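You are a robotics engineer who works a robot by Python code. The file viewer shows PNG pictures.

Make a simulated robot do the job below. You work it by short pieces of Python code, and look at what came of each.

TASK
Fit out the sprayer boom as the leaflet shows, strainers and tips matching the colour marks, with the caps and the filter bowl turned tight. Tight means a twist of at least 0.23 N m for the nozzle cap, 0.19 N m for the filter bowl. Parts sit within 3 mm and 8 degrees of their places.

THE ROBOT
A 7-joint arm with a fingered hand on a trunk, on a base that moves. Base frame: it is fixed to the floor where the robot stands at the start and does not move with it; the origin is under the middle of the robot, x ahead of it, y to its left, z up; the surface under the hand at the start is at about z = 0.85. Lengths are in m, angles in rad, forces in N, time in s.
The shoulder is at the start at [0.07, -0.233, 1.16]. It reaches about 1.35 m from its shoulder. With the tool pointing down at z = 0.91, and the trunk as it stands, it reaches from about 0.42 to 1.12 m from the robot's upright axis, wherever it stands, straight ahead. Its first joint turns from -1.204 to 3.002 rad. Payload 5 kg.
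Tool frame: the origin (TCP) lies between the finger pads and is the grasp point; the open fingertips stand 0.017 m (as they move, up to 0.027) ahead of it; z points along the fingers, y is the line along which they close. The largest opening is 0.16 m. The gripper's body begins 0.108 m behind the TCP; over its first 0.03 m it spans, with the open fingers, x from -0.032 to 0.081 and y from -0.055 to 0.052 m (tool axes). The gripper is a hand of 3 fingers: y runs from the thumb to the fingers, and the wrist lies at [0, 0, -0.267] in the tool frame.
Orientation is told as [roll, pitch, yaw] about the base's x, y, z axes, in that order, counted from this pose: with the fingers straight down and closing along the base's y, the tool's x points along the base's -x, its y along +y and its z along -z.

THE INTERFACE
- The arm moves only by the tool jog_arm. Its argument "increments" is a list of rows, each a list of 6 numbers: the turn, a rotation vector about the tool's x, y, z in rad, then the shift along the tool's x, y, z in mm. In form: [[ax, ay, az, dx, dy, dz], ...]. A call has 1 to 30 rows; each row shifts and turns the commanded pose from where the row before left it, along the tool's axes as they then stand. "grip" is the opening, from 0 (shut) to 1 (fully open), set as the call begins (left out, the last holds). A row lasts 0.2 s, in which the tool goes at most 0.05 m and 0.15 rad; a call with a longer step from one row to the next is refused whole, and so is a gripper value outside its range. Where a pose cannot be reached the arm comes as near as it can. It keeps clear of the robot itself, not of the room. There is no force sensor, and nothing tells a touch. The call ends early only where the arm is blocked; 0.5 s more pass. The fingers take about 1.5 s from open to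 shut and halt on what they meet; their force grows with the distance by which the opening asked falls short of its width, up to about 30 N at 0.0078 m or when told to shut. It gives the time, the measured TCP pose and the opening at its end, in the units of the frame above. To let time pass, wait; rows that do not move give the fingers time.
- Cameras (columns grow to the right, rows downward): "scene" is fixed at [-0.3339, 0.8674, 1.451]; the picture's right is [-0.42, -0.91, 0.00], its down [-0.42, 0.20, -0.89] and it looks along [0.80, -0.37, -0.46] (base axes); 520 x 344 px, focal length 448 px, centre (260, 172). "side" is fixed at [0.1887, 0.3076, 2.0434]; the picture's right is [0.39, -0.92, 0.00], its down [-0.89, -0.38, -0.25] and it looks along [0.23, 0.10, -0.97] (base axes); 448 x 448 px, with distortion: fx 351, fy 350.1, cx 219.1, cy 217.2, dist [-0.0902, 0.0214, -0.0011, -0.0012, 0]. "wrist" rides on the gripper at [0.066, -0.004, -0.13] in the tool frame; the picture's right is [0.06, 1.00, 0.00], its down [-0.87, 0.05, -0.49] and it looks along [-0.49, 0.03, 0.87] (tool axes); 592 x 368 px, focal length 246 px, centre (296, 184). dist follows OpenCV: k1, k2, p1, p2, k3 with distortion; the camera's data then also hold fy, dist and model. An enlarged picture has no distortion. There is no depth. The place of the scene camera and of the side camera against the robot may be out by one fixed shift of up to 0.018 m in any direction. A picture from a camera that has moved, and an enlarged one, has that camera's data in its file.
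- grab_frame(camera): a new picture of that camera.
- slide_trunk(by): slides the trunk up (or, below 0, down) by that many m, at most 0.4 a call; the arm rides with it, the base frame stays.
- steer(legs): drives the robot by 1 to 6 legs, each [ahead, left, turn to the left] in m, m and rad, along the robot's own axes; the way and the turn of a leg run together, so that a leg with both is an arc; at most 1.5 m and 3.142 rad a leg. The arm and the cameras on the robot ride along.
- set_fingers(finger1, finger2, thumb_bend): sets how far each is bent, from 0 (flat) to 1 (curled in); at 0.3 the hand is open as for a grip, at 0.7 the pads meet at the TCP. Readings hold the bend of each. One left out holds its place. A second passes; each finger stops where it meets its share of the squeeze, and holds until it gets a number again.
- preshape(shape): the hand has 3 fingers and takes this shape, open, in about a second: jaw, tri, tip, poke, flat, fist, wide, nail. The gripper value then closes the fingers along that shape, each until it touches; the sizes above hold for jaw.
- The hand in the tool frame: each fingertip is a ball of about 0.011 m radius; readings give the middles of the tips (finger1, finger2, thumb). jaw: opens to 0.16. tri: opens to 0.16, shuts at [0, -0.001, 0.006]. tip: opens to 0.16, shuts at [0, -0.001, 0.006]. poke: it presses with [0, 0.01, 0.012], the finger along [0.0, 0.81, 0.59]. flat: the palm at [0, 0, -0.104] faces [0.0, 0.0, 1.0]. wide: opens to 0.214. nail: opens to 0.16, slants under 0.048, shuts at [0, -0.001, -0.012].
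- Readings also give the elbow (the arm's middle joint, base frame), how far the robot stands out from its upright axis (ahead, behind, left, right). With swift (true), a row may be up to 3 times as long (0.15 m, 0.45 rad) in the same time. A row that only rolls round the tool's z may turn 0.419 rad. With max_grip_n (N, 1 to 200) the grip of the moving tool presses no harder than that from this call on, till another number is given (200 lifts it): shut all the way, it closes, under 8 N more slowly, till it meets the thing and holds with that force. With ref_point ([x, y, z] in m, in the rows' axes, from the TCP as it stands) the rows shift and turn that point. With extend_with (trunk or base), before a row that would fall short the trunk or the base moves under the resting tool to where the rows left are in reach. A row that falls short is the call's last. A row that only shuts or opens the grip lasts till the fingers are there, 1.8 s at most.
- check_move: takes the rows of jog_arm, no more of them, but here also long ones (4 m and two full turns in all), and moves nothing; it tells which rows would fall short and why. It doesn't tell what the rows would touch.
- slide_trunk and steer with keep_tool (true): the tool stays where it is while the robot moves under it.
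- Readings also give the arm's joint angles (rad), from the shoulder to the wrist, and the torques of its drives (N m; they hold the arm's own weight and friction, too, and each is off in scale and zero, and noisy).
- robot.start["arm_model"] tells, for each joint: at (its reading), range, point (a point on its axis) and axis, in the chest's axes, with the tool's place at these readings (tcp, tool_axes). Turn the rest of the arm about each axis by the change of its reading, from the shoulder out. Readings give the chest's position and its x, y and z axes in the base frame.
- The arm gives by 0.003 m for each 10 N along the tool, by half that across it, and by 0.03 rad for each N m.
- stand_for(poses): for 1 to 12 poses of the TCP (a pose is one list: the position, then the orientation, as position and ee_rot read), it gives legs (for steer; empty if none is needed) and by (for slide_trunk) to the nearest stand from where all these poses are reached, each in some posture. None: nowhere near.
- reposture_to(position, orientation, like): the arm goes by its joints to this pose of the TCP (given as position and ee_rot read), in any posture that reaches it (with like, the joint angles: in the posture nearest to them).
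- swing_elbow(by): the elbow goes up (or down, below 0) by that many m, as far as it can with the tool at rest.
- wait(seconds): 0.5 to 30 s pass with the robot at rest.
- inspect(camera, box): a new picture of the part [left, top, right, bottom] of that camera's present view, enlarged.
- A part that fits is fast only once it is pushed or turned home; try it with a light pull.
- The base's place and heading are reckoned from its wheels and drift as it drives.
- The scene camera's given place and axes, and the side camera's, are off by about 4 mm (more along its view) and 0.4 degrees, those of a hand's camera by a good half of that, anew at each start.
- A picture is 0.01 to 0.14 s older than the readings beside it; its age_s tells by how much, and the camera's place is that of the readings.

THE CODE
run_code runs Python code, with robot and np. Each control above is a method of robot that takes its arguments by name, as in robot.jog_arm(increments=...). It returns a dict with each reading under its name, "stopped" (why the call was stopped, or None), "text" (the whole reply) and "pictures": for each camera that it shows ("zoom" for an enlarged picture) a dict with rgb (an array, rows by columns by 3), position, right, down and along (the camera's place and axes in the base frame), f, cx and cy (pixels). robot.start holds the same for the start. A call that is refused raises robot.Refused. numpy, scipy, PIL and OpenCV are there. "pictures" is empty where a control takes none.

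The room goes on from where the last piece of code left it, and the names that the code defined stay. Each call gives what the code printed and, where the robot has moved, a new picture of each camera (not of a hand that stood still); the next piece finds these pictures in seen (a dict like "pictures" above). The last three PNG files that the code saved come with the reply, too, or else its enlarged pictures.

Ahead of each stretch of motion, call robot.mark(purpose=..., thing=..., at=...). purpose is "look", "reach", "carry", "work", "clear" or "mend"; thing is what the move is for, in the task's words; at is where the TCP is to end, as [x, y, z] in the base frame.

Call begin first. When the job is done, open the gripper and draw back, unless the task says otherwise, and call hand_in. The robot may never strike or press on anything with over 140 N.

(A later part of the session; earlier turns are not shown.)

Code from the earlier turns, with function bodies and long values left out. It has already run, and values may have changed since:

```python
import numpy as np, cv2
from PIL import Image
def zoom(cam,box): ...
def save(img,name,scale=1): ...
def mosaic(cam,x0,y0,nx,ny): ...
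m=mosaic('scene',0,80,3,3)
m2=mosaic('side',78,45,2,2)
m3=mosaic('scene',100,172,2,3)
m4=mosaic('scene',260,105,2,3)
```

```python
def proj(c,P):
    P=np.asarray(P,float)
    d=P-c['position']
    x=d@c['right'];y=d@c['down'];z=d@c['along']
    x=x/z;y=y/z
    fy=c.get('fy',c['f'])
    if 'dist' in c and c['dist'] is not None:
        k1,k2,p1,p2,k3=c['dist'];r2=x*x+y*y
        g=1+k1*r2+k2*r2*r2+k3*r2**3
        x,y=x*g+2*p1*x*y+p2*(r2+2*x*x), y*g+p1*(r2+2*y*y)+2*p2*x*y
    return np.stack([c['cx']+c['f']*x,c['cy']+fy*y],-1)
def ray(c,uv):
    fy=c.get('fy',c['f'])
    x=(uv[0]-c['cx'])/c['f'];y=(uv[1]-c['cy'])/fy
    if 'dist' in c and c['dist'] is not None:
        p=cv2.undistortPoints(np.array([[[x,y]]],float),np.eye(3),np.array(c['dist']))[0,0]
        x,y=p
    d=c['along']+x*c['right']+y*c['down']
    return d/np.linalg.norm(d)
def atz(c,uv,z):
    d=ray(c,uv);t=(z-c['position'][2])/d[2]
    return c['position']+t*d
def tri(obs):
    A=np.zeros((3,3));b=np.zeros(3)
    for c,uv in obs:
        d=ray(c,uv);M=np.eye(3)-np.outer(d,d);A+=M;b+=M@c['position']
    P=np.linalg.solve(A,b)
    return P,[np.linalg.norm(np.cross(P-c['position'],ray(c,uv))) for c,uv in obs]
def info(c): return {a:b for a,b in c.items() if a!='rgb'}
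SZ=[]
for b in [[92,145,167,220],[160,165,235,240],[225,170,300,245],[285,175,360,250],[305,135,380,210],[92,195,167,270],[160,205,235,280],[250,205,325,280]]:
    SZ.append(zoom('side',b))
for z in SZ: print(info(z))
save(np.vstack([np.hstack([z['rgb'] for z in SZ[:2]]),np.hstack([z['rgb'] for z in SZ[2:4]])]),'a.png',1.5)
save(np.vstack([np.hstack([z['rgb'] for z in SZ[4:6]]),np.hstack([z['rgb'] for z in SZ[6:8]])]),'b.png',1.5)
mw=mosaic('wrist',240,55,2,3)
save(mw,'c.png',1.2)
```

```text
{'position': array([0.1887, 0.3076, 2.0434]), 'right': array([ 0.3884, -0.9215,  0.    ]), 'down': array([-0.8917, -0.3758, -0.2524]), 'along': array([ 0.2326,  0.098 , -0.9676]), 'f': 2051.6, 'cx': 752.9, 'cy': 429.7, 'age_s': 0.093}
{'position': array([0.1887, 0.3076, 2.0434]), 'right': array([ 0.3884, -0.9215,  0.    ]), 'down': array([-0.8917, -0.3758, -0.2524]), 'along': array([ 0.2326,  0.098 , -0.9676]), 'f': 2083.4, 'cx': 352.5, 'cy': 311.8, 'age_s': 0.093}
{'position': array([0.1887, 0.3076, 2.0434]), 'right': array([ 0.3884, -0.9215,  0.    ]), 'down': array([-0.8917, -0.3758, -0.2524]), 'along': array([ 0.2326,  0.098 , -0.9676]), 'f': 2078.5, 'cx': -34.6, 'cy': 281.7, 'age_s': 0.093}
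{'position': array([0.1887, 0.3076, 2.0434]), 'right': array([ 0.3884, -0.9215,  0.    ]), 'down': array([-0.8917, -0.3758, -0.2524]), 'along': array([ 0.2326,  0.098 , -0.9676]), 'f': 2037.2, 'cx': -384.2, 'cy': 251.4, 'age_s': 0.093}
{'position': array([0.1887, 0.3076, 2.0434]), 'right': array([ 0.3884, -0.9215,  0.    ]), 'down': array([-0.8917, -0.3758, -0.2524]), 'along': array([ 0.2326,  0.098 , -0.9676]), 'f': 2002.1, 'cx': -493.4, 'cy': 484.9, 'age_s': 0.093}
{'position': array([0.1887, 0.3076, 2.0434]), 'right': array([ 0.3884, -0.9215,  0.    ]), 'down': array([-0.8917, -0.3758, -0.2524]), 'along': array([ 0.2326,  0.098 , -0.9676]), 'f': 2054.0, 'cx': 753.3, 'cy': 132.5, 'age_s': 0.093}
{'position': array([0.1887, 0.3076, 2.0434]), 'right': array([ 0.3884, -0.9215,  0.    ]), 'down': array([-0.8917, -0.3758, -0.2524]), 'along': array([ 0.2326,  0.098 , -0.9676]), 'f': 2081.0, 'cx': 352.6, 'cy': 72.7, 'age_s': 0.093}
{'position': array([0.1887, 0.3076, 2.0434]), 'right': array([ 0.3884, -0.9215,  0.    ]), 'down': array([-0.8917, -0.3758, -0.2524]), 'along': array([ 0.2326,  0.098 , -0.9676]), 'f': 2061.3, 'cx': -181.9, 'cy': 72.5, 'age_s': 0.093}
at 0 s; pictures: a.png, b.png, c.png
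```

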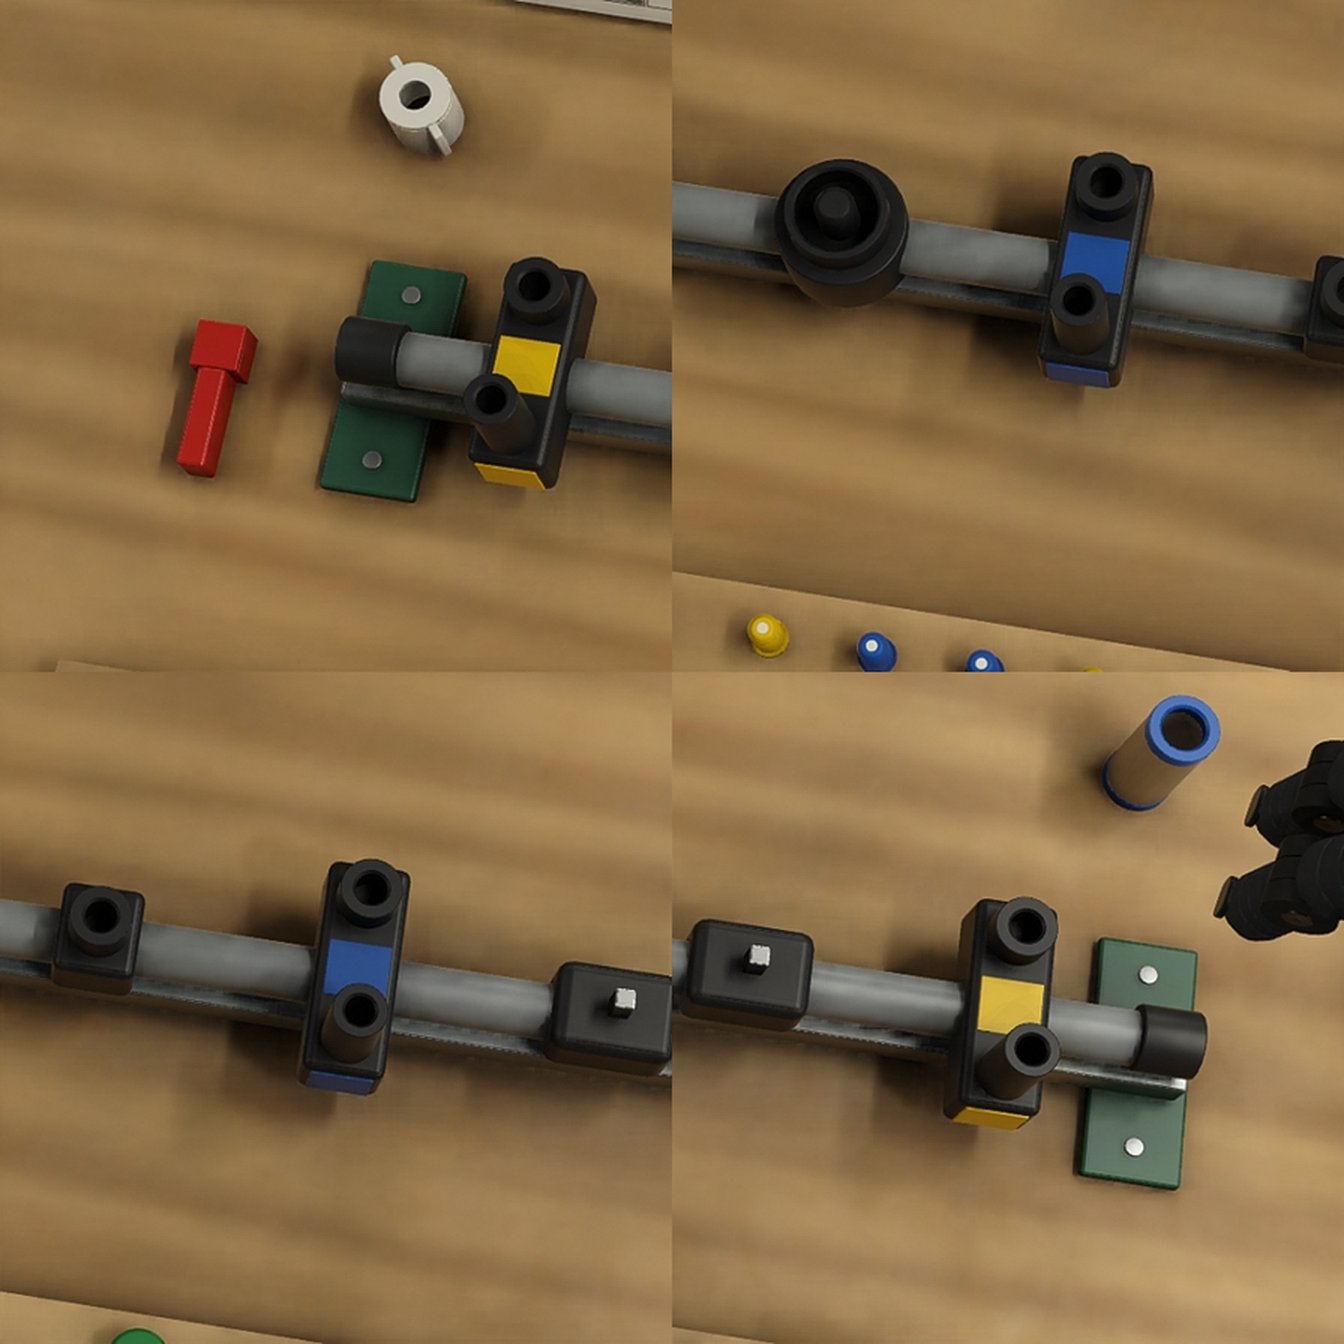

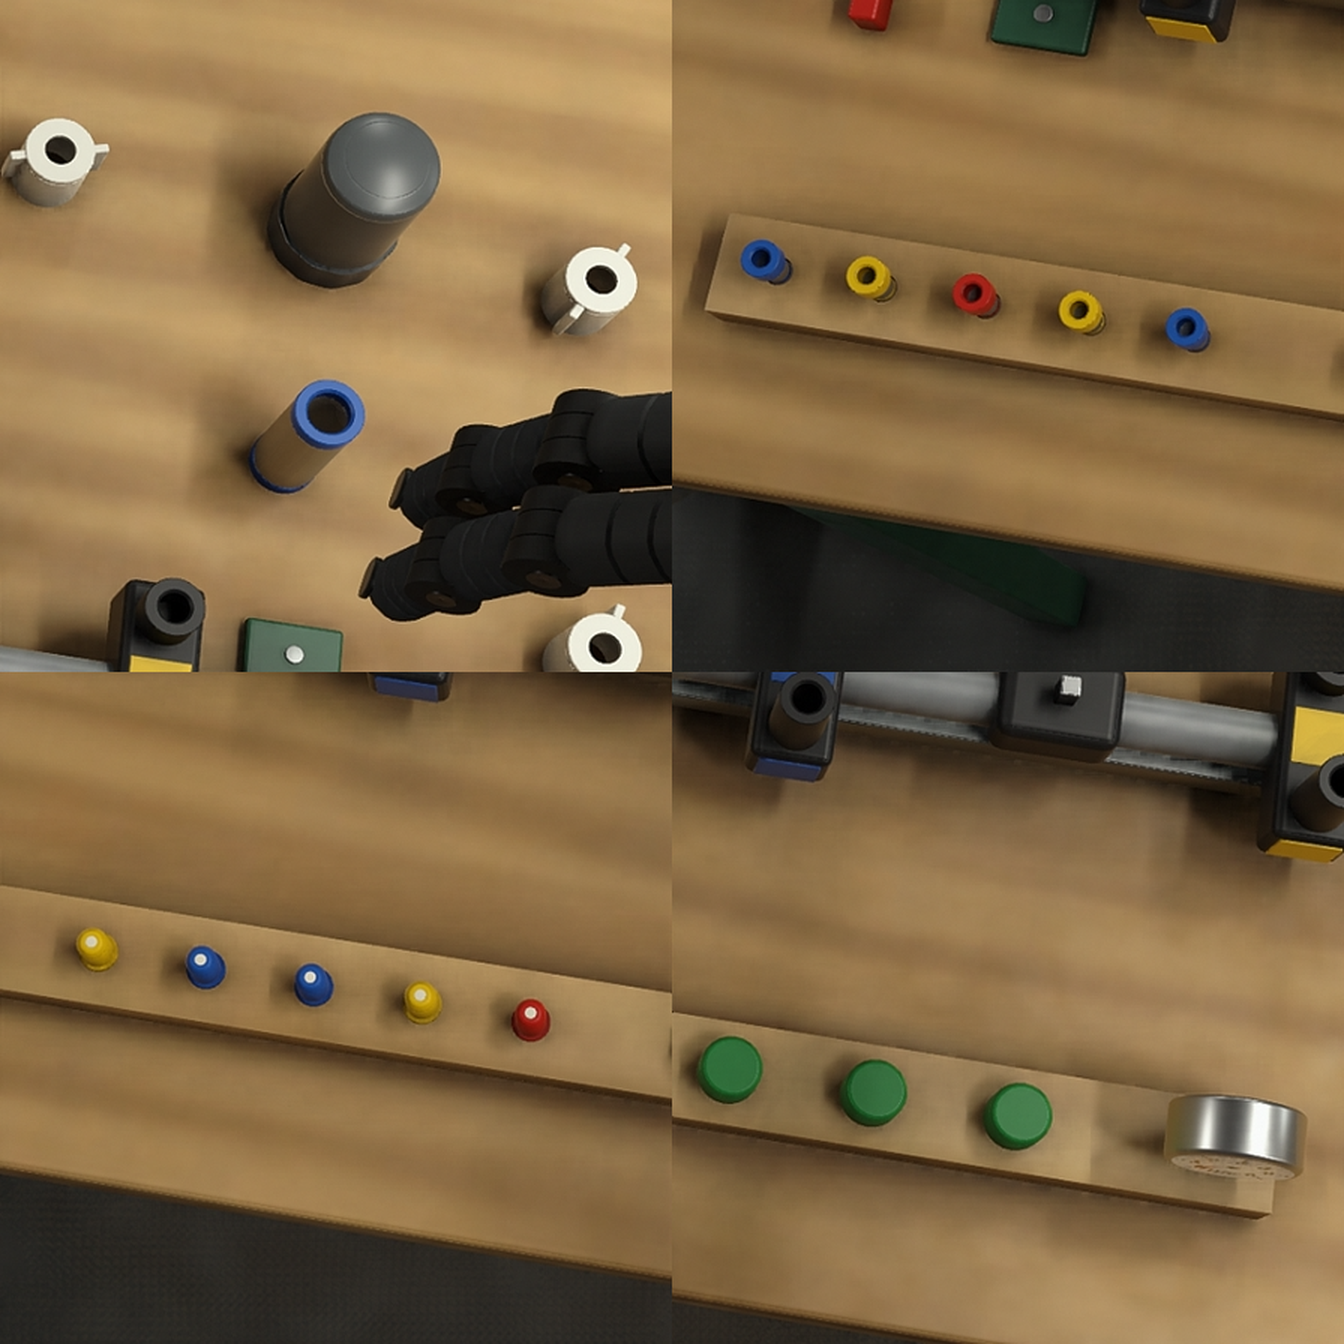

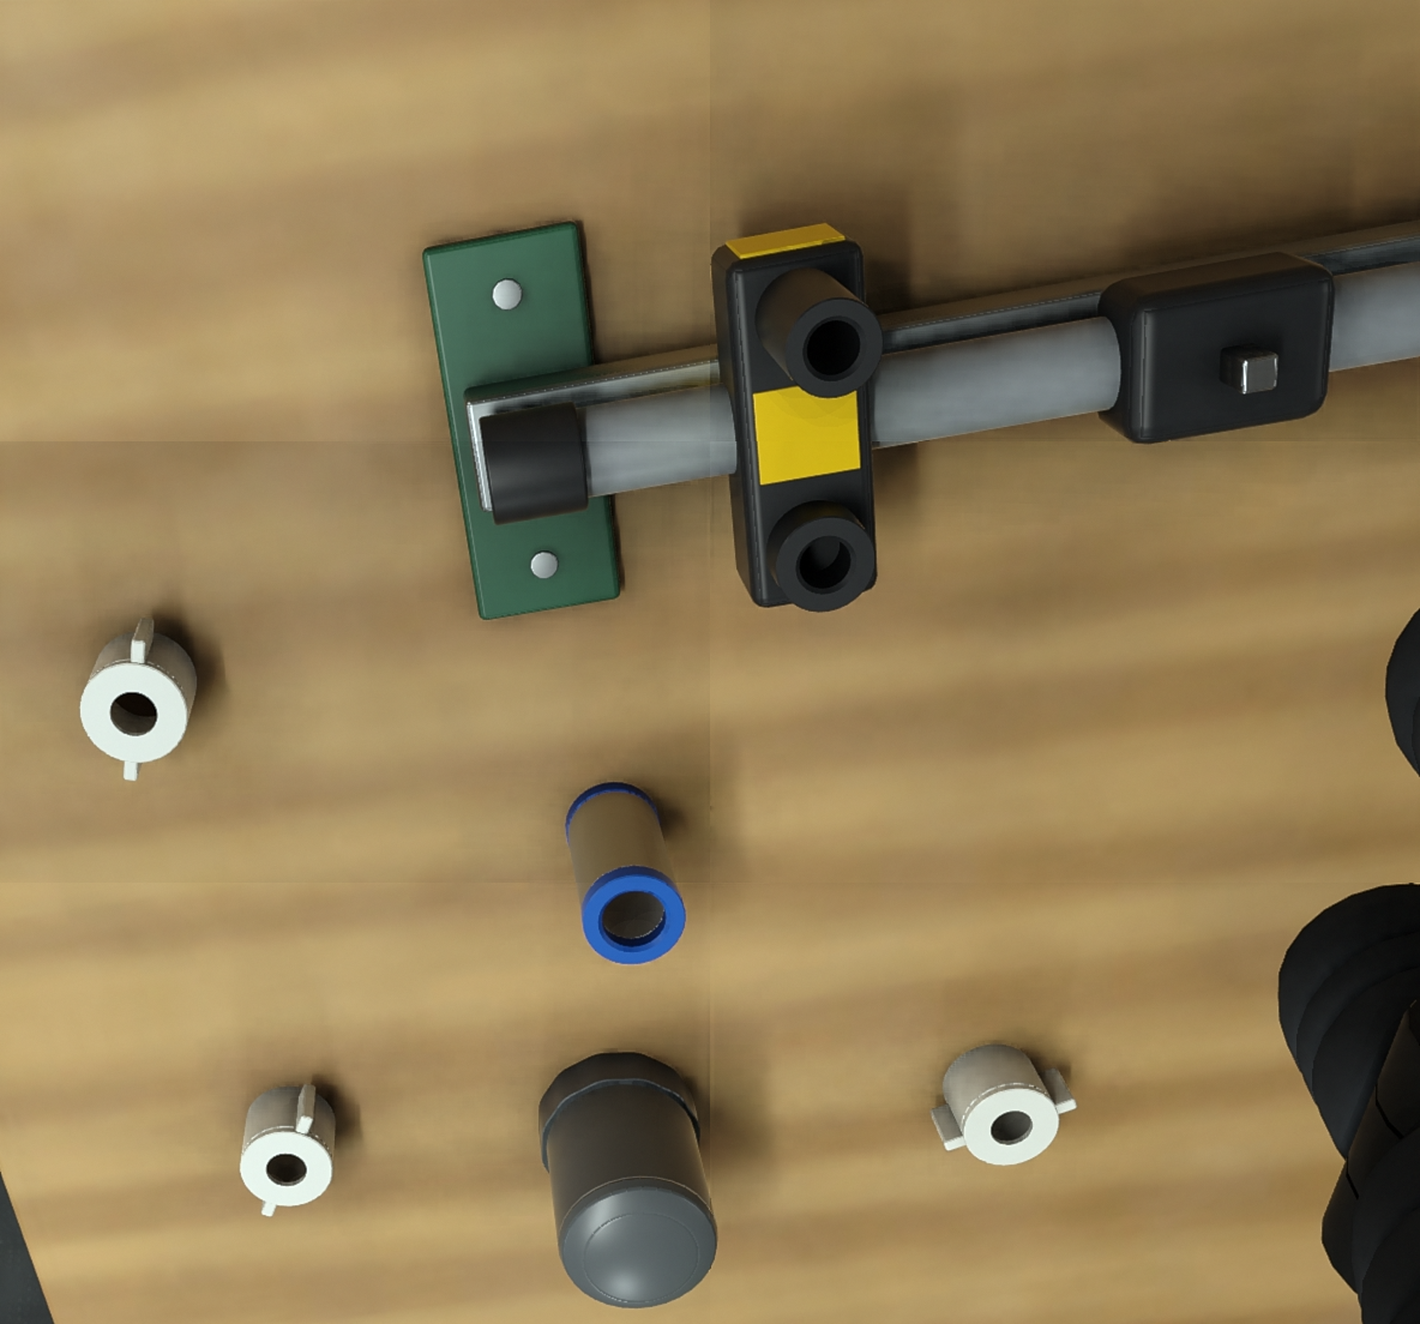

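```python
from scipy.optimize import least_squares
from scipy.spatial.transform import Rotation as Rot
np.set_printoptions(precision=4,suppress=True,linewidth=160)
C0=robot.start['pictures']
def mcam(c,x0,y0,s):
    d=dict(c);d['f']=c['f']*s;d['cx']=(c['cx']-x0)*s;d['cy']=(c['cy']-y0)*s;d.pop('rgb',None);return d
def scam(z,ox,oy,s):
    d=dict(z);d['f']=z['f']*s;d['cx']=z['cx']*s+ox;d['cy']=z['cy']*s+oy;d.pop('rgb',None);return d
c3=mcam(C0['scene'],100,172,8.4);c4=mcam(C0['scene'],260,105,8.4);cw=mcam(C0['wrist'],240,55,7.2)
offs=[(0,0),(672,0),(0,672),(672,672)]*2
cs=[scam(z,*o,1.5) for z,o in zip(SZ,offs)]
OBS=[]
def add(cam,c,d):
    for k,v in d.items(): OBS.append((k,cam,c,np.array(v,float)))
add('scene',c3,dict(N1=(701,360),V1=(602,343),F=(981,246),N2=(1336,115),V2=(1218,112),cA=(208,424),S1=(443,1053),S2=(621,966),S3=(791,886),S4=(951,809),S5=(1102,737),T1=(1345,623),b1=(511,743)))
add('scene',c4,dict(G=(199,602),N3=(508,477),V3=(379,483),st=(661,428),N4=(936,312),V4=(801,323),cB=(282,280),cC=(732,161),cD=(1064,276),el=(709,220),T2=(133,1122),T3=(260,1061),T4=(380,1003),T5=(494,948),K2=(810,811),K3=(935,751),K4=(1054,694),b3=(1048,486)))
add('side',cs[0],dict(cA=(415,94),V1=(534,285),N1=(491,399),b1=(372,460)))
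add('side',cs[1],dict(F=(836,208),V2=(1105,181),N2=(1078,298)))
add('side',cs[2],dict(G=(100,915),V3=(371,888),N3=(359,1008),st=(625,999)))
add('side',cs[3],dict(V4=(1026,927),N4=(1033,1049),b4=(1148,974),b3=(1134,1147),el=(1183,730)))
add('side',cs[4],dict(cB=(60,149),cC=(601,279),cD=(604,647)))
add('side',cs[5],dict(S1=(761,258),S2=(867,275),S3=(973,292),S4=(1080,310),S5=(1186,327)))
add('side',cs[6],dict(T1=(91,942),T2=(200,959),T3=(310,977),T4=(420,995),T5=(530,1013)))
add('side',cs[7],dict(K2=(730,1066),K3=(874,1090),K4=(1019,1113)))
add('wrist',cw,dict(N4=(832,345),V4=(825,562),b3=(507,294),b4=(544,564),st=(1259,371),cD=(133,712),cC=(286,1168),cB=(1010,1127),el=(634,919)))
names=sorted(set(o[0] for o in OBS))
P0={}
for n in names:
    P,e=tri([(c,uv) for k,cam,c,uv in OBS if k==n]);P0[n]=P
    print(n,P,np.array(e)*1000)
```

```text
F [0.4987 0.5881 0.9183] [1.0279 1.0279]
G [0.5453 0.3938 0.9156] [2.8279 2.8279]
K2 [0.4115 0.2642 0.8825] [2.8993 2.8993]
K3 [0.4239 0.2106 0.8826] [3.1105 3.1105]
K4 [0.4366 0.1568 0.8826] [3.551 3.551]
N1 [0.4489 0.6795 0.9363] [1.0305 1.0305]
N2 [0.4956 0.485  0.9365] [2.4146 2.4146]
N3 [0.5416 0.29   0.9374] [3.4796 3.4796]
N4 [0.5867 0.0963 0.94  ] [5.7012 3.0535 3.1182]
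S1 [0.2889 0.7858 0.8867] [0.0728 0.0728]
S2 [0.2987 0.7449 0.8869] [0.1388 0.1388]
S3 [0.3083 0.7039 0.8868] [0.5239 0.5239]
S4 [0.3179 0.6628 0.8869] [0.5422 0.5422]
S5 [0.3276 0.6221 0.8869] [0.831 0.831]
T1 [0.3439 0.5519 0.8865] [1.207 1.207]
T2 [0.3537 0.5109 0.8867] [1.5073 1.5073]
T3 [0.3633 0.4697 0.8869] [1.7413 1.7413]
T4 [0.3729 0.4287 0.8871] [1.8841 1.8841]
T5 [0.3825 0.3878 0.8872] [2.007 2.007]
V1 [0.5033 0.6923 0.9131] [1.1777 1.1777]
V2 [0.5492 0.4979 0.9132] [2.3703 2.3703]
V3 [0.5957 0.3026 0.9136] [3.2203 3.2203]
V4 [0.6405 0.1096 0.9169] [5.6708 2.8583 3.1043]
b1 [0.4264 0.7411 0.8534] [0.5076 0.5076]
b3 [0.594  0.0312 0.8576] [6.2848 2.9764 4.0161]
b4 [0.663  0.0505 0.8675] [0.5505 0.5505]
cA [0.5711 0.7872 0.8733] [1.3303 1.3303]
cB [0.8286 0.2105 0.8785] [5.7732 3.8702 2.1899]
cC [ 0.8588 -0.0157  0.8785] [7.1549 4.7846 3.4769]
cD [ 0.7065 -0.0626  0.8773] [7.3403 4.2417 3.9876]
el [0.7432 0.0773 0.9118] [6.0871 3.2459 3.126 ]
st [0.5906 0.2003 0.9164] [5.0236 2.442  2.7923]
at 0 s; pictures: none, as the robot has not moved
```

```python
AM=robot.start['arm_model']
R0=np.diag([-1.,1,-1])
def Rof(rpy): return Rot.from_euler('xyz',rpy).as_matrix()@R0
def rpyof(R): return Rot.from_matrix(R@R0.T).as_euler('xyz')
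def Ryaw(y): return Rof([0,0,y])
def fk(q):
    R=np.eye(3);t=np.zeros(3);pts=[]
    for i in range(7):
        a=np.array(AM['axis'][i]);a=a/np.linalg.norm(a);p=np.array(AM['point'][i])
        pts.append(R@p+t)
        Ri=Rot.from_rotvec(a*(q[i]-AM['at'][i])).as_matrix()
        t=R@(p-Ri@p)+t;R=R@Ri
    return R@np.array(AM['tcp'])+t, R@np.array(AM['tool_axes']).T, pts
lo,hi=np.array(AM['range']).T
def ik(p,R,q0,w=0.02):
    mid=(lo+hi)/2;half=(hi-lo)/2
    def f(q):
        a,b,_=fk(q)
        return np.r_[(a-p)*10,Rot.from_matrix(b@R.T).as_rotvec()*3,w*((q-mid)/half)**3]
    s=least_squares(f,np.clip(q0,lo+1e-3,hi-1e-3),bounds=(lo,hi))
    return s.x,np.linalg.norm(s.fun[:6])
P0['lever']=np.array([0.41,0.81,0.86]);P0['gauge']=np.array([0.455,0.08,0.91]);P0['bowl']=np.array([0.86,0.09,0.91])
test=['S1','S4','T1','K2','K4','gauge','N1','N2','N4','cA','cC','cD','cB','lever']
for stand in [(0,0,0,1.16),(-0.1,0.25,0.23,1.16),(-0.1,0.25,0.23,1.30)]:
    print(stand)
    Rb=Rot.from_euler('z',stand[2]).as_matrix();tb=np.array([stand[0],stand[1],stand[3]])
    for n in test:
        q,e=ik(Rb.T@(P0[n]-tb),Rb.T@Ryaw(1.8),np.array(AM['at']))
        print(n,q.round(2),round(e,3),(Rb@fk(q)[2][3]+tb).round(2))
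r=robot.stand_for(poses=[list(map(float,P0[n]))+[0,0,1.8] for n in test[:1]+test[3:]])
print(r['text'])
```

```text
(0, 0, 0, 1.16)
S1 [ 1.7  -0.4  -1.59  1.61 -0.91  0.06  0.26] 2.553 [0.56 0.02 1.22]
S4 [ 1.81 -0.4  -1.6   1.64 -1.03  0.16  0.33] 1.667 [0.55 0.02 1.28]
T1 [ 1.87 -0.4  -1.6   1.68 -1.16  0.23  0.36] 0.907 [0.55 0.02 1.31]
K2 [ 2.11 -0.17 -1.81  2.07 -1.02  0.32  0.46] 0.0 [ 0.54 -0.1   1.44]
K4 [ 2.11  0.02 -1.86  2.23 -1.02  0.27  0.4 ] 0.0 [ 0.55 -0.21  1.44]
gauge [ 2.16  0.18 -1.89  2.31 -1.03  0.3   0.32] 0.0 [ 0.53 -0.3   1.47]
N1 [ 1.9  -0.4  -1.62  1.46 -1.04  0.27  0.19] 1.519 [0.54 0.02 1.32]
N2 [ 1.94 -0.4  -1.62  1.44 -1.36  0.35  0.09] 0.214 [0.53 0.02 1.34]
N4 [ 2.18  0.19 -1.97  2.04 -1.05  0.42  0.04] 0.0 [ 0.53 -0.3   1.47]
cA [ 1.64 -0.4  -1.6   1.25 -1.01  0.04 -0.11] 2.22 [0.57 0.02 1.2 ]
cC [ 2.    0.22 -2.16  1.46 -1.13  0.47 -0.58] 0.0 [ 0.58 -0.32  1.37]
cD [ 2.07  0.41 -2.11  1.92 -1.11  0.33 -0.35] 0.0 [ 0.54 -0.43  1.4 ]
cB [ 1.97 -0.12 -2.11  1.25 -1.13  0.56 -0.41] 0.0 [ 0.58 -0.13  1.36]
lever [ 1.59 -0.4  -1.58  1.44 -0.97 -0.01  0.05] 2.492 [0.57 0.02 1.17]
(-0.1, 0.25, 0.23, 1.16)
S1 [ 2.08 -0.4  -1.85  1.56 -1.08  0.47  0.44] 0.0 [0.39 0.39 1.4 ]
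S4 [ 2.09 -0.19 -1.87  1.85 -1.04  0.39  0.5 ] 0.0 [0.45 0.29 1.42]
T1 [ 2.1  -0.   -1.9   2.06 -1.03  0.32  0.5 ] 0.0 [0.48 0.19 1.44]
K2 [ 2.14  0.55 -2.05  2.41 -1.11  0.21  0.22] 0.0 [ 0.49 -0.12  1.42]
K4 [ 2.19  0.79 -2.12  2.45 -1.19  0.2   0.01] 0.0 [ 0.44 -0.25  1.39]
gauge [ 2.29  0.97 -2.18  2.44 -1.28  0.26 -0.18] 0.0 [ 0.38 -0.33  1.37]
N1 [ 2.13 -0.15 -1.95  1.62 -1.07  0.53  0.23] 0.0 [0.45 0.27 1.44]
N2 [ 2.16  0.18 -2.01  1.94 -1.06  0.43  0.17] 0.0 [0.49 0.08 1.46]
N4 [ 2.29  0.86 -2.23  2.12 -1.27  0.34 -0.4 ] 0.0 [ 0.41 -0.28  1.4 ]
cA [ 1.95 -0.37 -2.09  1.05 -1.15  0.63 -0.11] 0.0 [0.43 0.38 1.33]
cC [ 2.03  0.74 -2.28  1.36 -1.26  0.41 -1.01] 0.0 [ 0.49 -0.22  1.33]
cD [ 2.17  1.01 -2.28  1.8  -1.32  0.26 -0.86] 0.0 [ 0.39 -0.34  1.33]
cB [ 2.    0.49 -2.23  1.42 -1.19  0.44 -0.68] 0.0 [ 0.53 -0.08  1.36]
lever [ 1.98 -0.4  -1.95  1.31 -1.13  0.5   0.19] 0.0 [0.41 0.39 1.35]
(-0.1, 0.25, 0.23, 1.3)
S1 [ 1.68 -0.4  -1.79  1.47 -1.31  0.13  0.31] 0.001 [0.45 0.4  1.35]
S4 [ 1.84 -0.23 -1.94  1.8  -1.09  0.16  0.45] 0.0 [0.49 0.32 1.43]
T1 [ 1.86 -0.05 -1.98  2.01 -1.06  0.09  0.45] 0.0 [0.53 0.22 1.45]
K2 [ 1.87  0.52 -2.11  2.36 -1.11 -0.07  0.18] 0.0 [ 0.55 -0.09  1.43]
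K4 [ 1.88  0.78 -2.14  2.39 -1.17 -0.1  -0.04] 0.0 [ 0.5  -0.23  1.41]
gauge [ 1.96  0.98 -2.16  2.4  -1.23 -0.04 -0.21] 0.0 [ 0.43 -0.32  1.41]
N1 [ 1.9  -0.17 -1.98  1.6  -1.09  0.31  0.21] 0.0 [0.5  0.29 1.47]
N2 [ 1.94  0.16 -2.04  1.92 -1.06  0.21  0.16] 0.0 [0.54 0.1  1.49]
N4 [ 2.    0.89 -2.16  2.11 -1.22  0.1  -0.41] 0.0 [ 0.45 -0.28  1.44]
cA [ 1.71 -0.38 -2.05  0.97 -1.19  0.41 -0.18] 0.0 [0.46 0.39 1.36]
cC [ 1.78  0.77 -2.13  1.32 -1.21  0.25 -1.02] 0.0 [ 0.51 -0.22  1.37]
cD [ 1.85  1.05 -2.11  1.76 -1.25  0.08 -0.88] 0.0 [ 0.42 -0.35  1.37]
cB [ 1.78  0.51 -2.13  1.38 -1.16  0.27 -0.7 ] 0.0 [ 0.56 -0.09  1.39]
lever [ 1.68 -0.4  -1.91  1.22 -1.24  0.22  0.08] 0.001 [0.45 0.4  1.34]
legs: [[-0.075, 0.225, 0.0], [0.0, 0.0, 0.262]]
by: 0.0
at 0 s; pictures: scene, wrist, side
```

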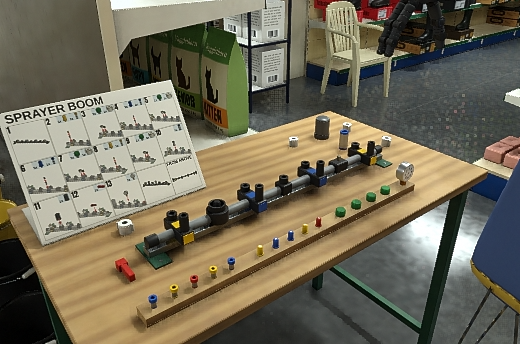

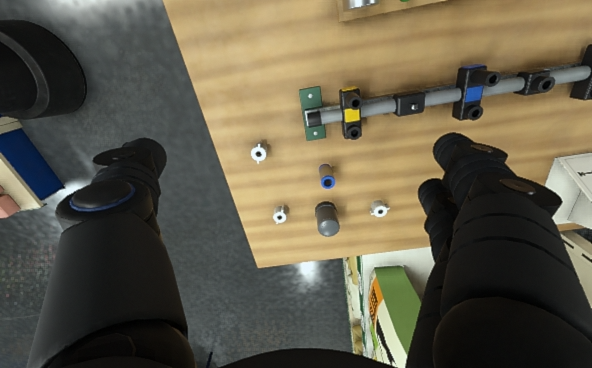

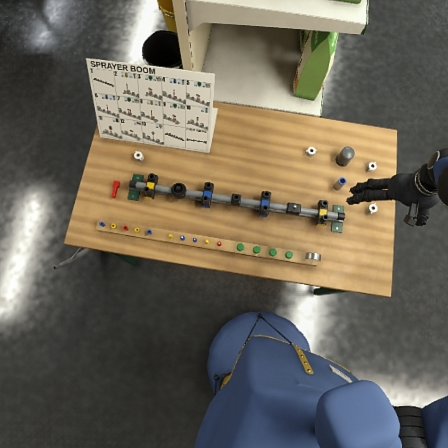

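```python
tt=['S1','gauge','cA','cC','cD','lever','K4']
res=[]
for x,y,h in [(-0.1,0.3,0.23),(-0.12,0.35,0.23),(-0.1,0.25,0.4),(-0.15,0.25,0.5),(-0.12,0.3,0.4),(-0.15,0.3,0.45),(-0.15,0.35,0.35),(-0.15,0.2,0.6),(-0.2,0.25,0.6)]:
    Rb=Rot.from_euler('z',h).as_matrix();tb=np.array([x,y,1.16])
    Q=[];E=[]
    for n in tt:
        for dz in (0,0.1):
            q,e=ik(Rb.T@(P0[n]+[0,0,dz]-tb),Rb.T@Ryaw(1.8),np.array(AM['at']));Q.append(q);E.append(e)
    Q=np.array(Q)
    d=(P0['gauge']-C0['scene']['position'])[:2];d/=np.linalg.norm(d);o=tb[:2]-C0['scene']['position'][:2]
    print((x,y,h),Q.min(0).round(2),Q.max(0).round(2),round(max(E),3),'sight',round(d[0]*o[1]-d[1]*o[0],3))
print(lo,hi)
for uv in [(64,243),(392,296),(397,130),(105,137),(210,152),(210,340),(262,312),(240,320)]:
    p=atz(C0['side'],uv,0.85);print(uv,p,p@[0.973,0.23,0],p@[-0.23,0.973,0])
```

```text
(-0.1, 0.3, 0.23) [ 1.97 -0.32 -2.42  1.21 -1.4   0.2  -1.12] [ 2.56  1.08 -1.81  2.47 -1.03  0.73  0.49] 0.0 sight -0.236
(-0.12, 0.35, 0.23) [ 1.98 -0.23 -2.44  1.2  -1.47  0.2  -1.23] [ 2.63  1.18 -1.82  2.44 -1.03  0.69  0.5 ] 0.0 sight -0.215
(-0.1, 0.25, 0.4) [ 1.96 -0.24 -2.57  1.2  -1.47  0.18 -1.04] [ 2.68  1.27 -1.88  2.51 -1.    0.72  0.52] 0.078 sight -0.272
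(-0.15, 0.25, 0.5) [ 1.94 -0.1  -2.57  1.17 -1.47  0.19 -1.14] [ 2.88  1.32 -1.96  2.47 -1.06  0.73  0.48] 0.502 sight -0.307
(-0.12, 0.3, 0.4) [ 1.97 -0.15 -2.57  1.31 -1.47  0.19 -1.16] [ 2.9   1.29 -1.89  2.51 -1.04  0.68  0.54] 0.28 sight -0.25
(-0.15, 0.3, 0.45) [ 1.96 -0.08 -2.57  1.24 -1.47  0.19 -1.22] [ 2.86  1.31 -1.93  2.47 -1.05  0.69  0.51] 0.449 sight -0.272
(-0.15, 0.35, 0.35) [ 1.97 -0.1  -2.57  1.15 -1.47  0.2  -1.3 ] [ 2.84  1.29 -1.89  2.43 -1.04  0.67  0.5 ] 0.179 sight -0.236
(-0.15, 0.2, 0.6) [ 1.93 -0.08 -2.57  1.1  -1.47  0.15 -1.08] [ 2.9   1.38 -2.01  2.49 -1.07  0.75  0.48] 0.881 sight -0.342
(-0.2, 0.25, 0.6) [ 1.93  0.04 -2.57  1.13 -1.47  0.16 -1.25] [ 2.82  1.38 -2.03  2.4  -1.07  0.73  0.44] 0.89 sight -0.342
[-1.1519 -0.4014 -2.5656  0.0349 -1.4661 -2.0071 -3.002 ] [2.9671 2.5656 2.5656 2.5133 1.4661 2.0071 3.002 ]
(64, 243) [0.1779 0.8927 0.85  ] 0.37842372532724855 0.8276712670389358
(392, 296) [ 0.4478 -0.2231  0.85  ] 0.38439902335091847 -0.3200981807416716
(397, 130) [ 1.066  -0.0718  0.85  ] 1.0206897642542094 -0.314995457504829
(105, 137) [0.5977 0.9487 0.85  ] 0.79973583891624 0.7856363496494517
(210, 152) [0.693  0.5566 0.85  ] 0.8023497718595136 0.38220105548084826
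(210, 340) [0.0824 0.2947 0.85  ] 0.1479687194502697 0.2678109761509147
(262, 312) [0.2311 0.1712 0.85  ] 0.26426103989247196 0.11346654896056332
(240, 320) [0.1792 0.2288 0.85  ] 0.22699753340740692 0.18139789879536672
at 0 s; pictures: none, as the robot has not moved
```

```python
from scipy.ndimage import map_coordinates, gaussian_filter
SIZE={'scene':(520,344),'side':(448,448),'wrist':(592,368)}
def zoom_at(cam,P,base,k=6):
    W,H=SIZE[cam];u,v=proj(base,P);w,h=W/k,H/k
    x0=float(np.clip(u-w/2,0,W-w));y0=float(np.clip(v-h/2,0,H-h))
    return zoom(cam,[x0,y0,x0+w,y0+h])
def circ(P,r,th):
    return np.asarray(P)+r*np.stack([np.cos(th),np.sin(th),0*th],-1)
def prep(c):
    if 'L' not in c:
        c['L']=np.stack([gaussian_filter(np.sqrt(c['rgb'][...,i].astype(float)+4),0.8) for i in range(3)],-1)
    return c['L']
def fitcirc(c,P,r,win=(6,3,2),sign=0,fixr=False,arc=None,n=72):
    """fit horizontal circle at height P[2]; sign=+1: brighter outside, -1: darker outside"""
    L=prep(c);P=np.array(P,float)
    th=np.linspace(0,2*np.pi,n,endpoint=False) if arc is None else np.linspace(arc[0],arc[1],n)
    for w in win:
        uv=proj(c,circ(P,r,th));t=proj(c,circ(P,r,th+1e-3))-uv;t/=np.linalg.norm(t,axis=1)[:,None]
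        nn=np.stack([t[:,1],-t[:,0]],-1);nn*=np.sign(((uv-proj(c,P))*nn).sum(1))[:,None]
        s=np.arange(-w-1,w+1.01,0.25)
        pts=uv[:,None]+s[None,:,None]*nn[:,None]
        prof=np.stack([map_coordinates(L[...,i],[pts[...,1]-0.5,pts[...,0]-0.5],order=1,mode='nearest') for i in range(3)],-1)
        g=prof[:,4:]-prof[:,:-4];ss=s[2:-2]
        G=np.linalg.norm(g,axis=-1)
        if sign: G=G*(np.sign(g.sum(-1))==sign)
        G=gaussian_filter(G,(0,1.5))
        j=G.argmax(1);st=G.max(1);e=uv+ss[j][:,None]*nn
        wt=np.sqrt(np.clip(st/(np.median(st)+1e-6),0,1))*((j>0)&(j<len(ss)-1))
        def f(x):
            q=proj(c,circ([x[0]/1e3,x[1]/1e3,P[2]],r if fixr else x[2]/1e3,th))
            return ((q-e)*nn).sum(1)*wt
        so=least_squares(f,[P[0]*1e3,P[1]*1e3,r*1e3],loss='cauchy',f_scale=0.6)
        P=np.array([so.x[0]/1e3,so.x[1]/1e3,P[2]])
        if not fixr: r=so.x[2]/1e3
    return P,r,float(np.median(np.abs(so.fun)))
def tile(c,circs,half=None,size=220,label='',gamma=0.7,center=None):
    P,r=circs[0][:2];u,v=proj(c,P if center is None else center)
    if half is None: half=1.7*max(x[1] for x in circs)*c['f']/((P-c['position'])@c['along'])
    s=size/(2*half)
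    M=np.array([[s,0,size/2-s*(u-0.5)-0.5],[0,s,size/2-s*(v-0.5)-0.5]])
    im=cv2.warpAffine((255*(c['rgb']/255.)**gamma).astype(np.uint8),M,(size,size),flags=cv2.INTER_CUBIC)
    for cc in circs:
        q=(proj(c,circ(cc[0],cc[1],np.linspace(0,2*np.pi,40,endpoint=False)))-[u,v])*s+size/2-0.5
        for a in q: cv2.circle(im,(int(round(a[0]*16)),int(round(a[1]*16))),14,cc[2] if len(cc)>2 else (255,0,255),-1,cv2.LINE_AA,4)
    cv2.putText(im,label,(3,14),0,0.5,(255,255,255),1)
    return im
def sheet(ts,nc=7):
    ts=list(ts)
    while len(ts)%nc: ts.append(np.zeros_like(ts[0]))
    return np.vstack([np.hstack(ts[i:i+nc]) for i in range(0,len(ts),nc)])
RAD={'N':0.0102,'V':0.012,'G':0.012,'S':0.0075,'T':0.002,'c':0.015,'e':0.0135,'b':0.0035,'K':0.011}
Z0={};FIT={}
for cam in ['scene','side','wrist']:
    ts=[]
    for k,cm,c,uv in OBS:
        if cm!=cam or k in('F','st'): continue
        P=atz(c,uv,P0[k][2]);z=zoom_at(cam,P,C0[cam]);Z0[cam,k]=z
        Pf,r,e=fitcirc(z,P,RAD[k[0]],win=(3,2,2));FIT[cam,k]=(Pf,r,e)
        ts.append(tile(z,[(Pf,r)],label='%s %.2f %.2f'%(k,r*1e3,e)))
    save(sheet(ts),cam+'_fit.png')
```

```text
at 0 s; pictures: scene_fit.png, side_fit.png, wrist_fit.png
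```

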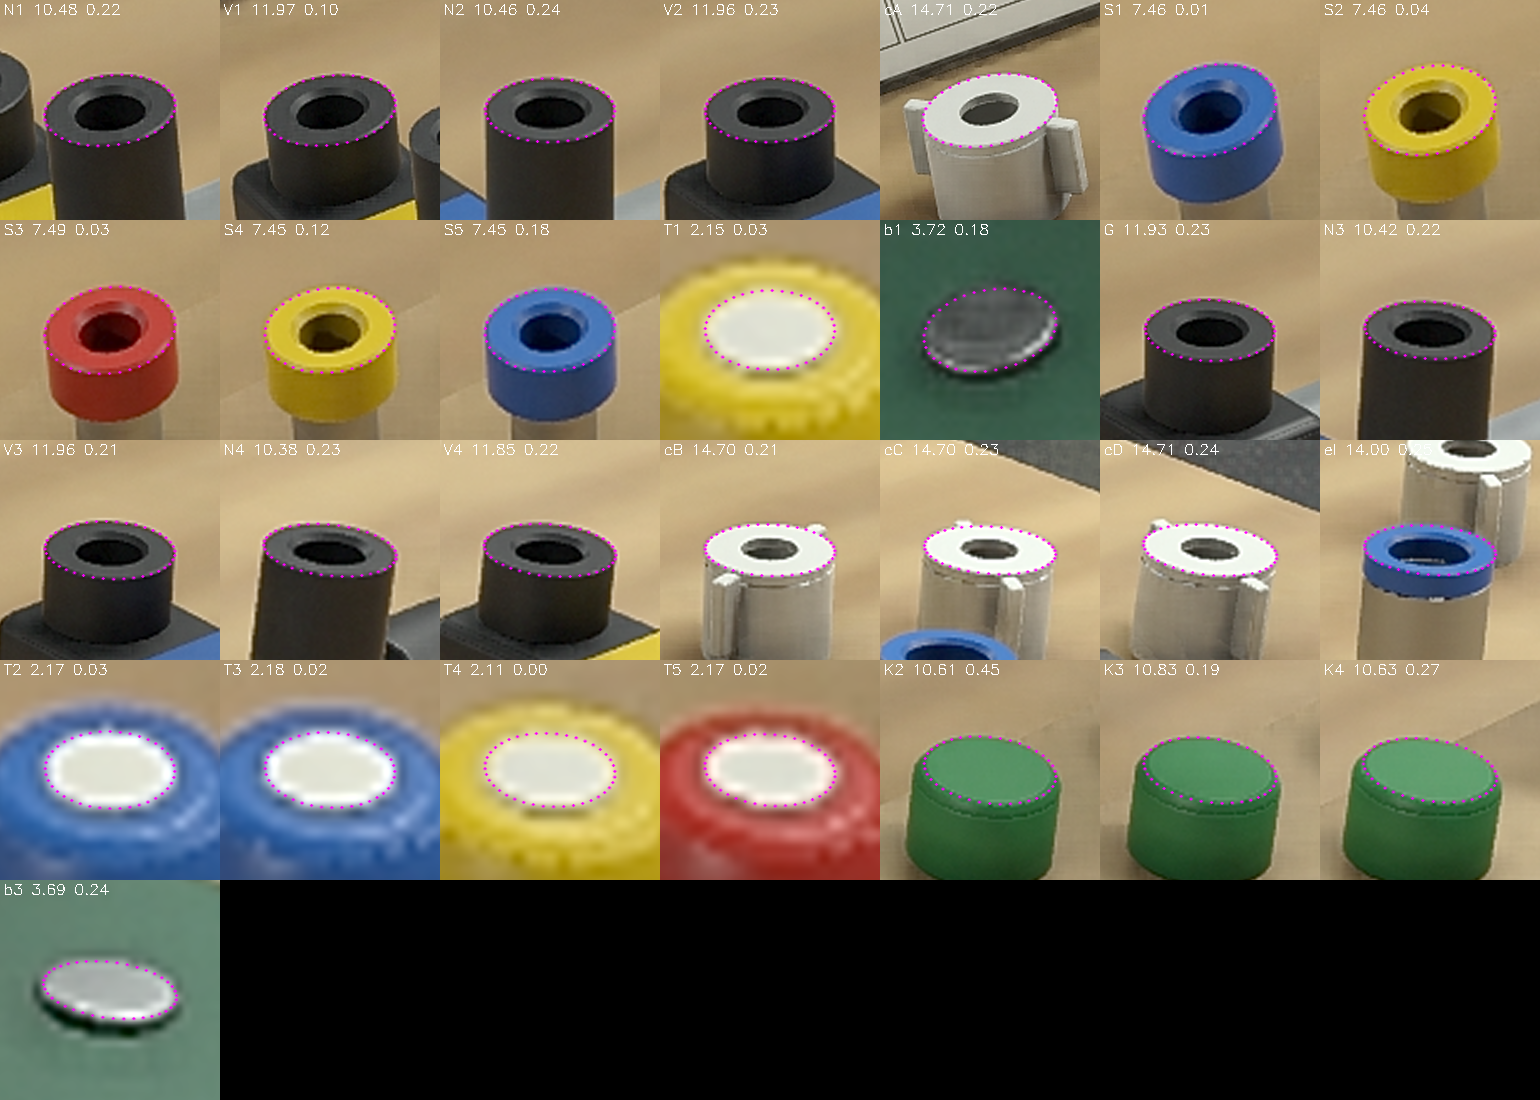

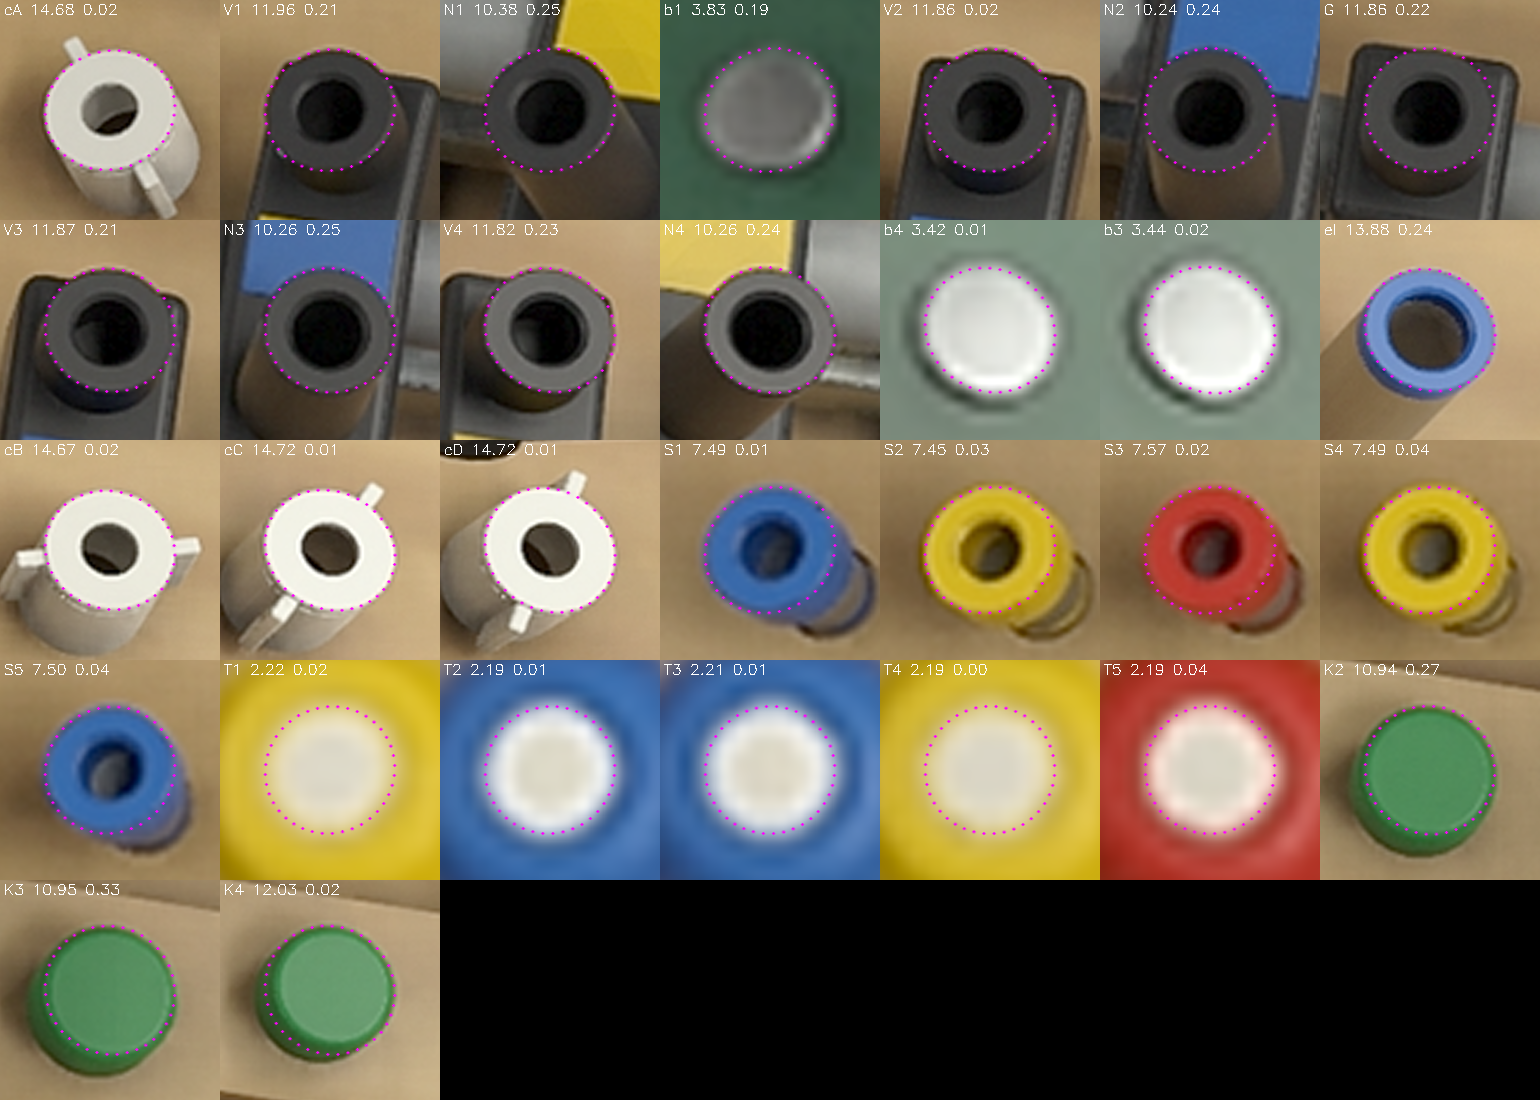

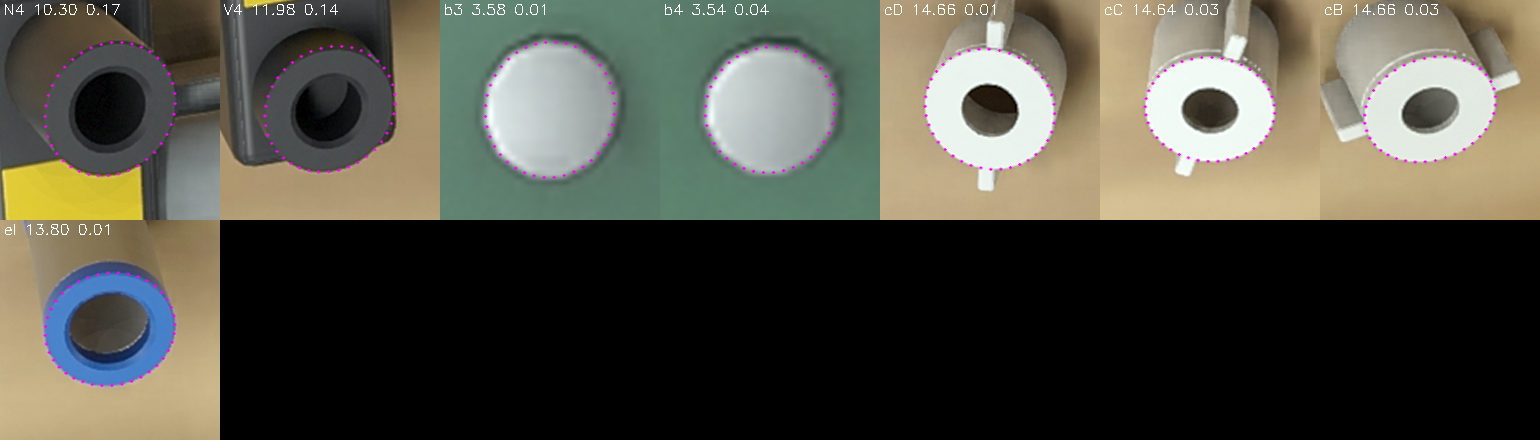

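```python
for cam in ['scene','side']:
    for k,P in dict(lever=[0.405,0.808,0.86],gauge=[0.453,0.08,0.89],bowl=[0.86,0.09,0.88],K1=[0.399,0.318,0.88],F=P0['F'],st=P0['st']).items():
        Z0[cam,k]=zoom_at(cam,P,C0[cam])
robot.mark(purpose='reach',thing='yellow strainer',at=[0.435,0.456,1.198])
r=robot.steer(legs=[[-0.09,0.315,0.26]])
print(r['text'])
```

```text
time_s: 2.6
position: [0.4303, 0.4618, 1.1989]
ee_rot: [0.002, 0.002, 0.263]
width: 0.1598
shape: jaw
bend: [0.3, 0.3, 0.3]
fingertips: [[0.0158, 0.0907, 0.0055], [-0.0155, 0.0905, 0.0052], [-0.0004, -0.0918, 0.0051]]
joint angles: [2.384, 0.382, -1.714, 1.934, -1.461, 0.759, 1.539]
joint torques: [36.58, 0.4, 15.89, -8.9, -0.2, -0.12, 0.05]
elbow: [0.3981, 0.0232, 1.5443]
trunk travel left (down, up): [-0.55, 0.39]
robot x, y, heading: [-0.1332, 0.3016, 0.262]
stands out: [0.639, 0.28, 0.28, 0.488]
chest position: [-0.1254, 0.3017, 1.1588]
chest axes: [[0.9656, 0.2599, -0.0037], [-0.2599, 0.9656, 0.0021], [0.0041, -0.001, 1.0]]
at 3 s; pictures: scene, wrist, side, 121_zoom.png, 122_zoom.png, 123_zoom.png
```

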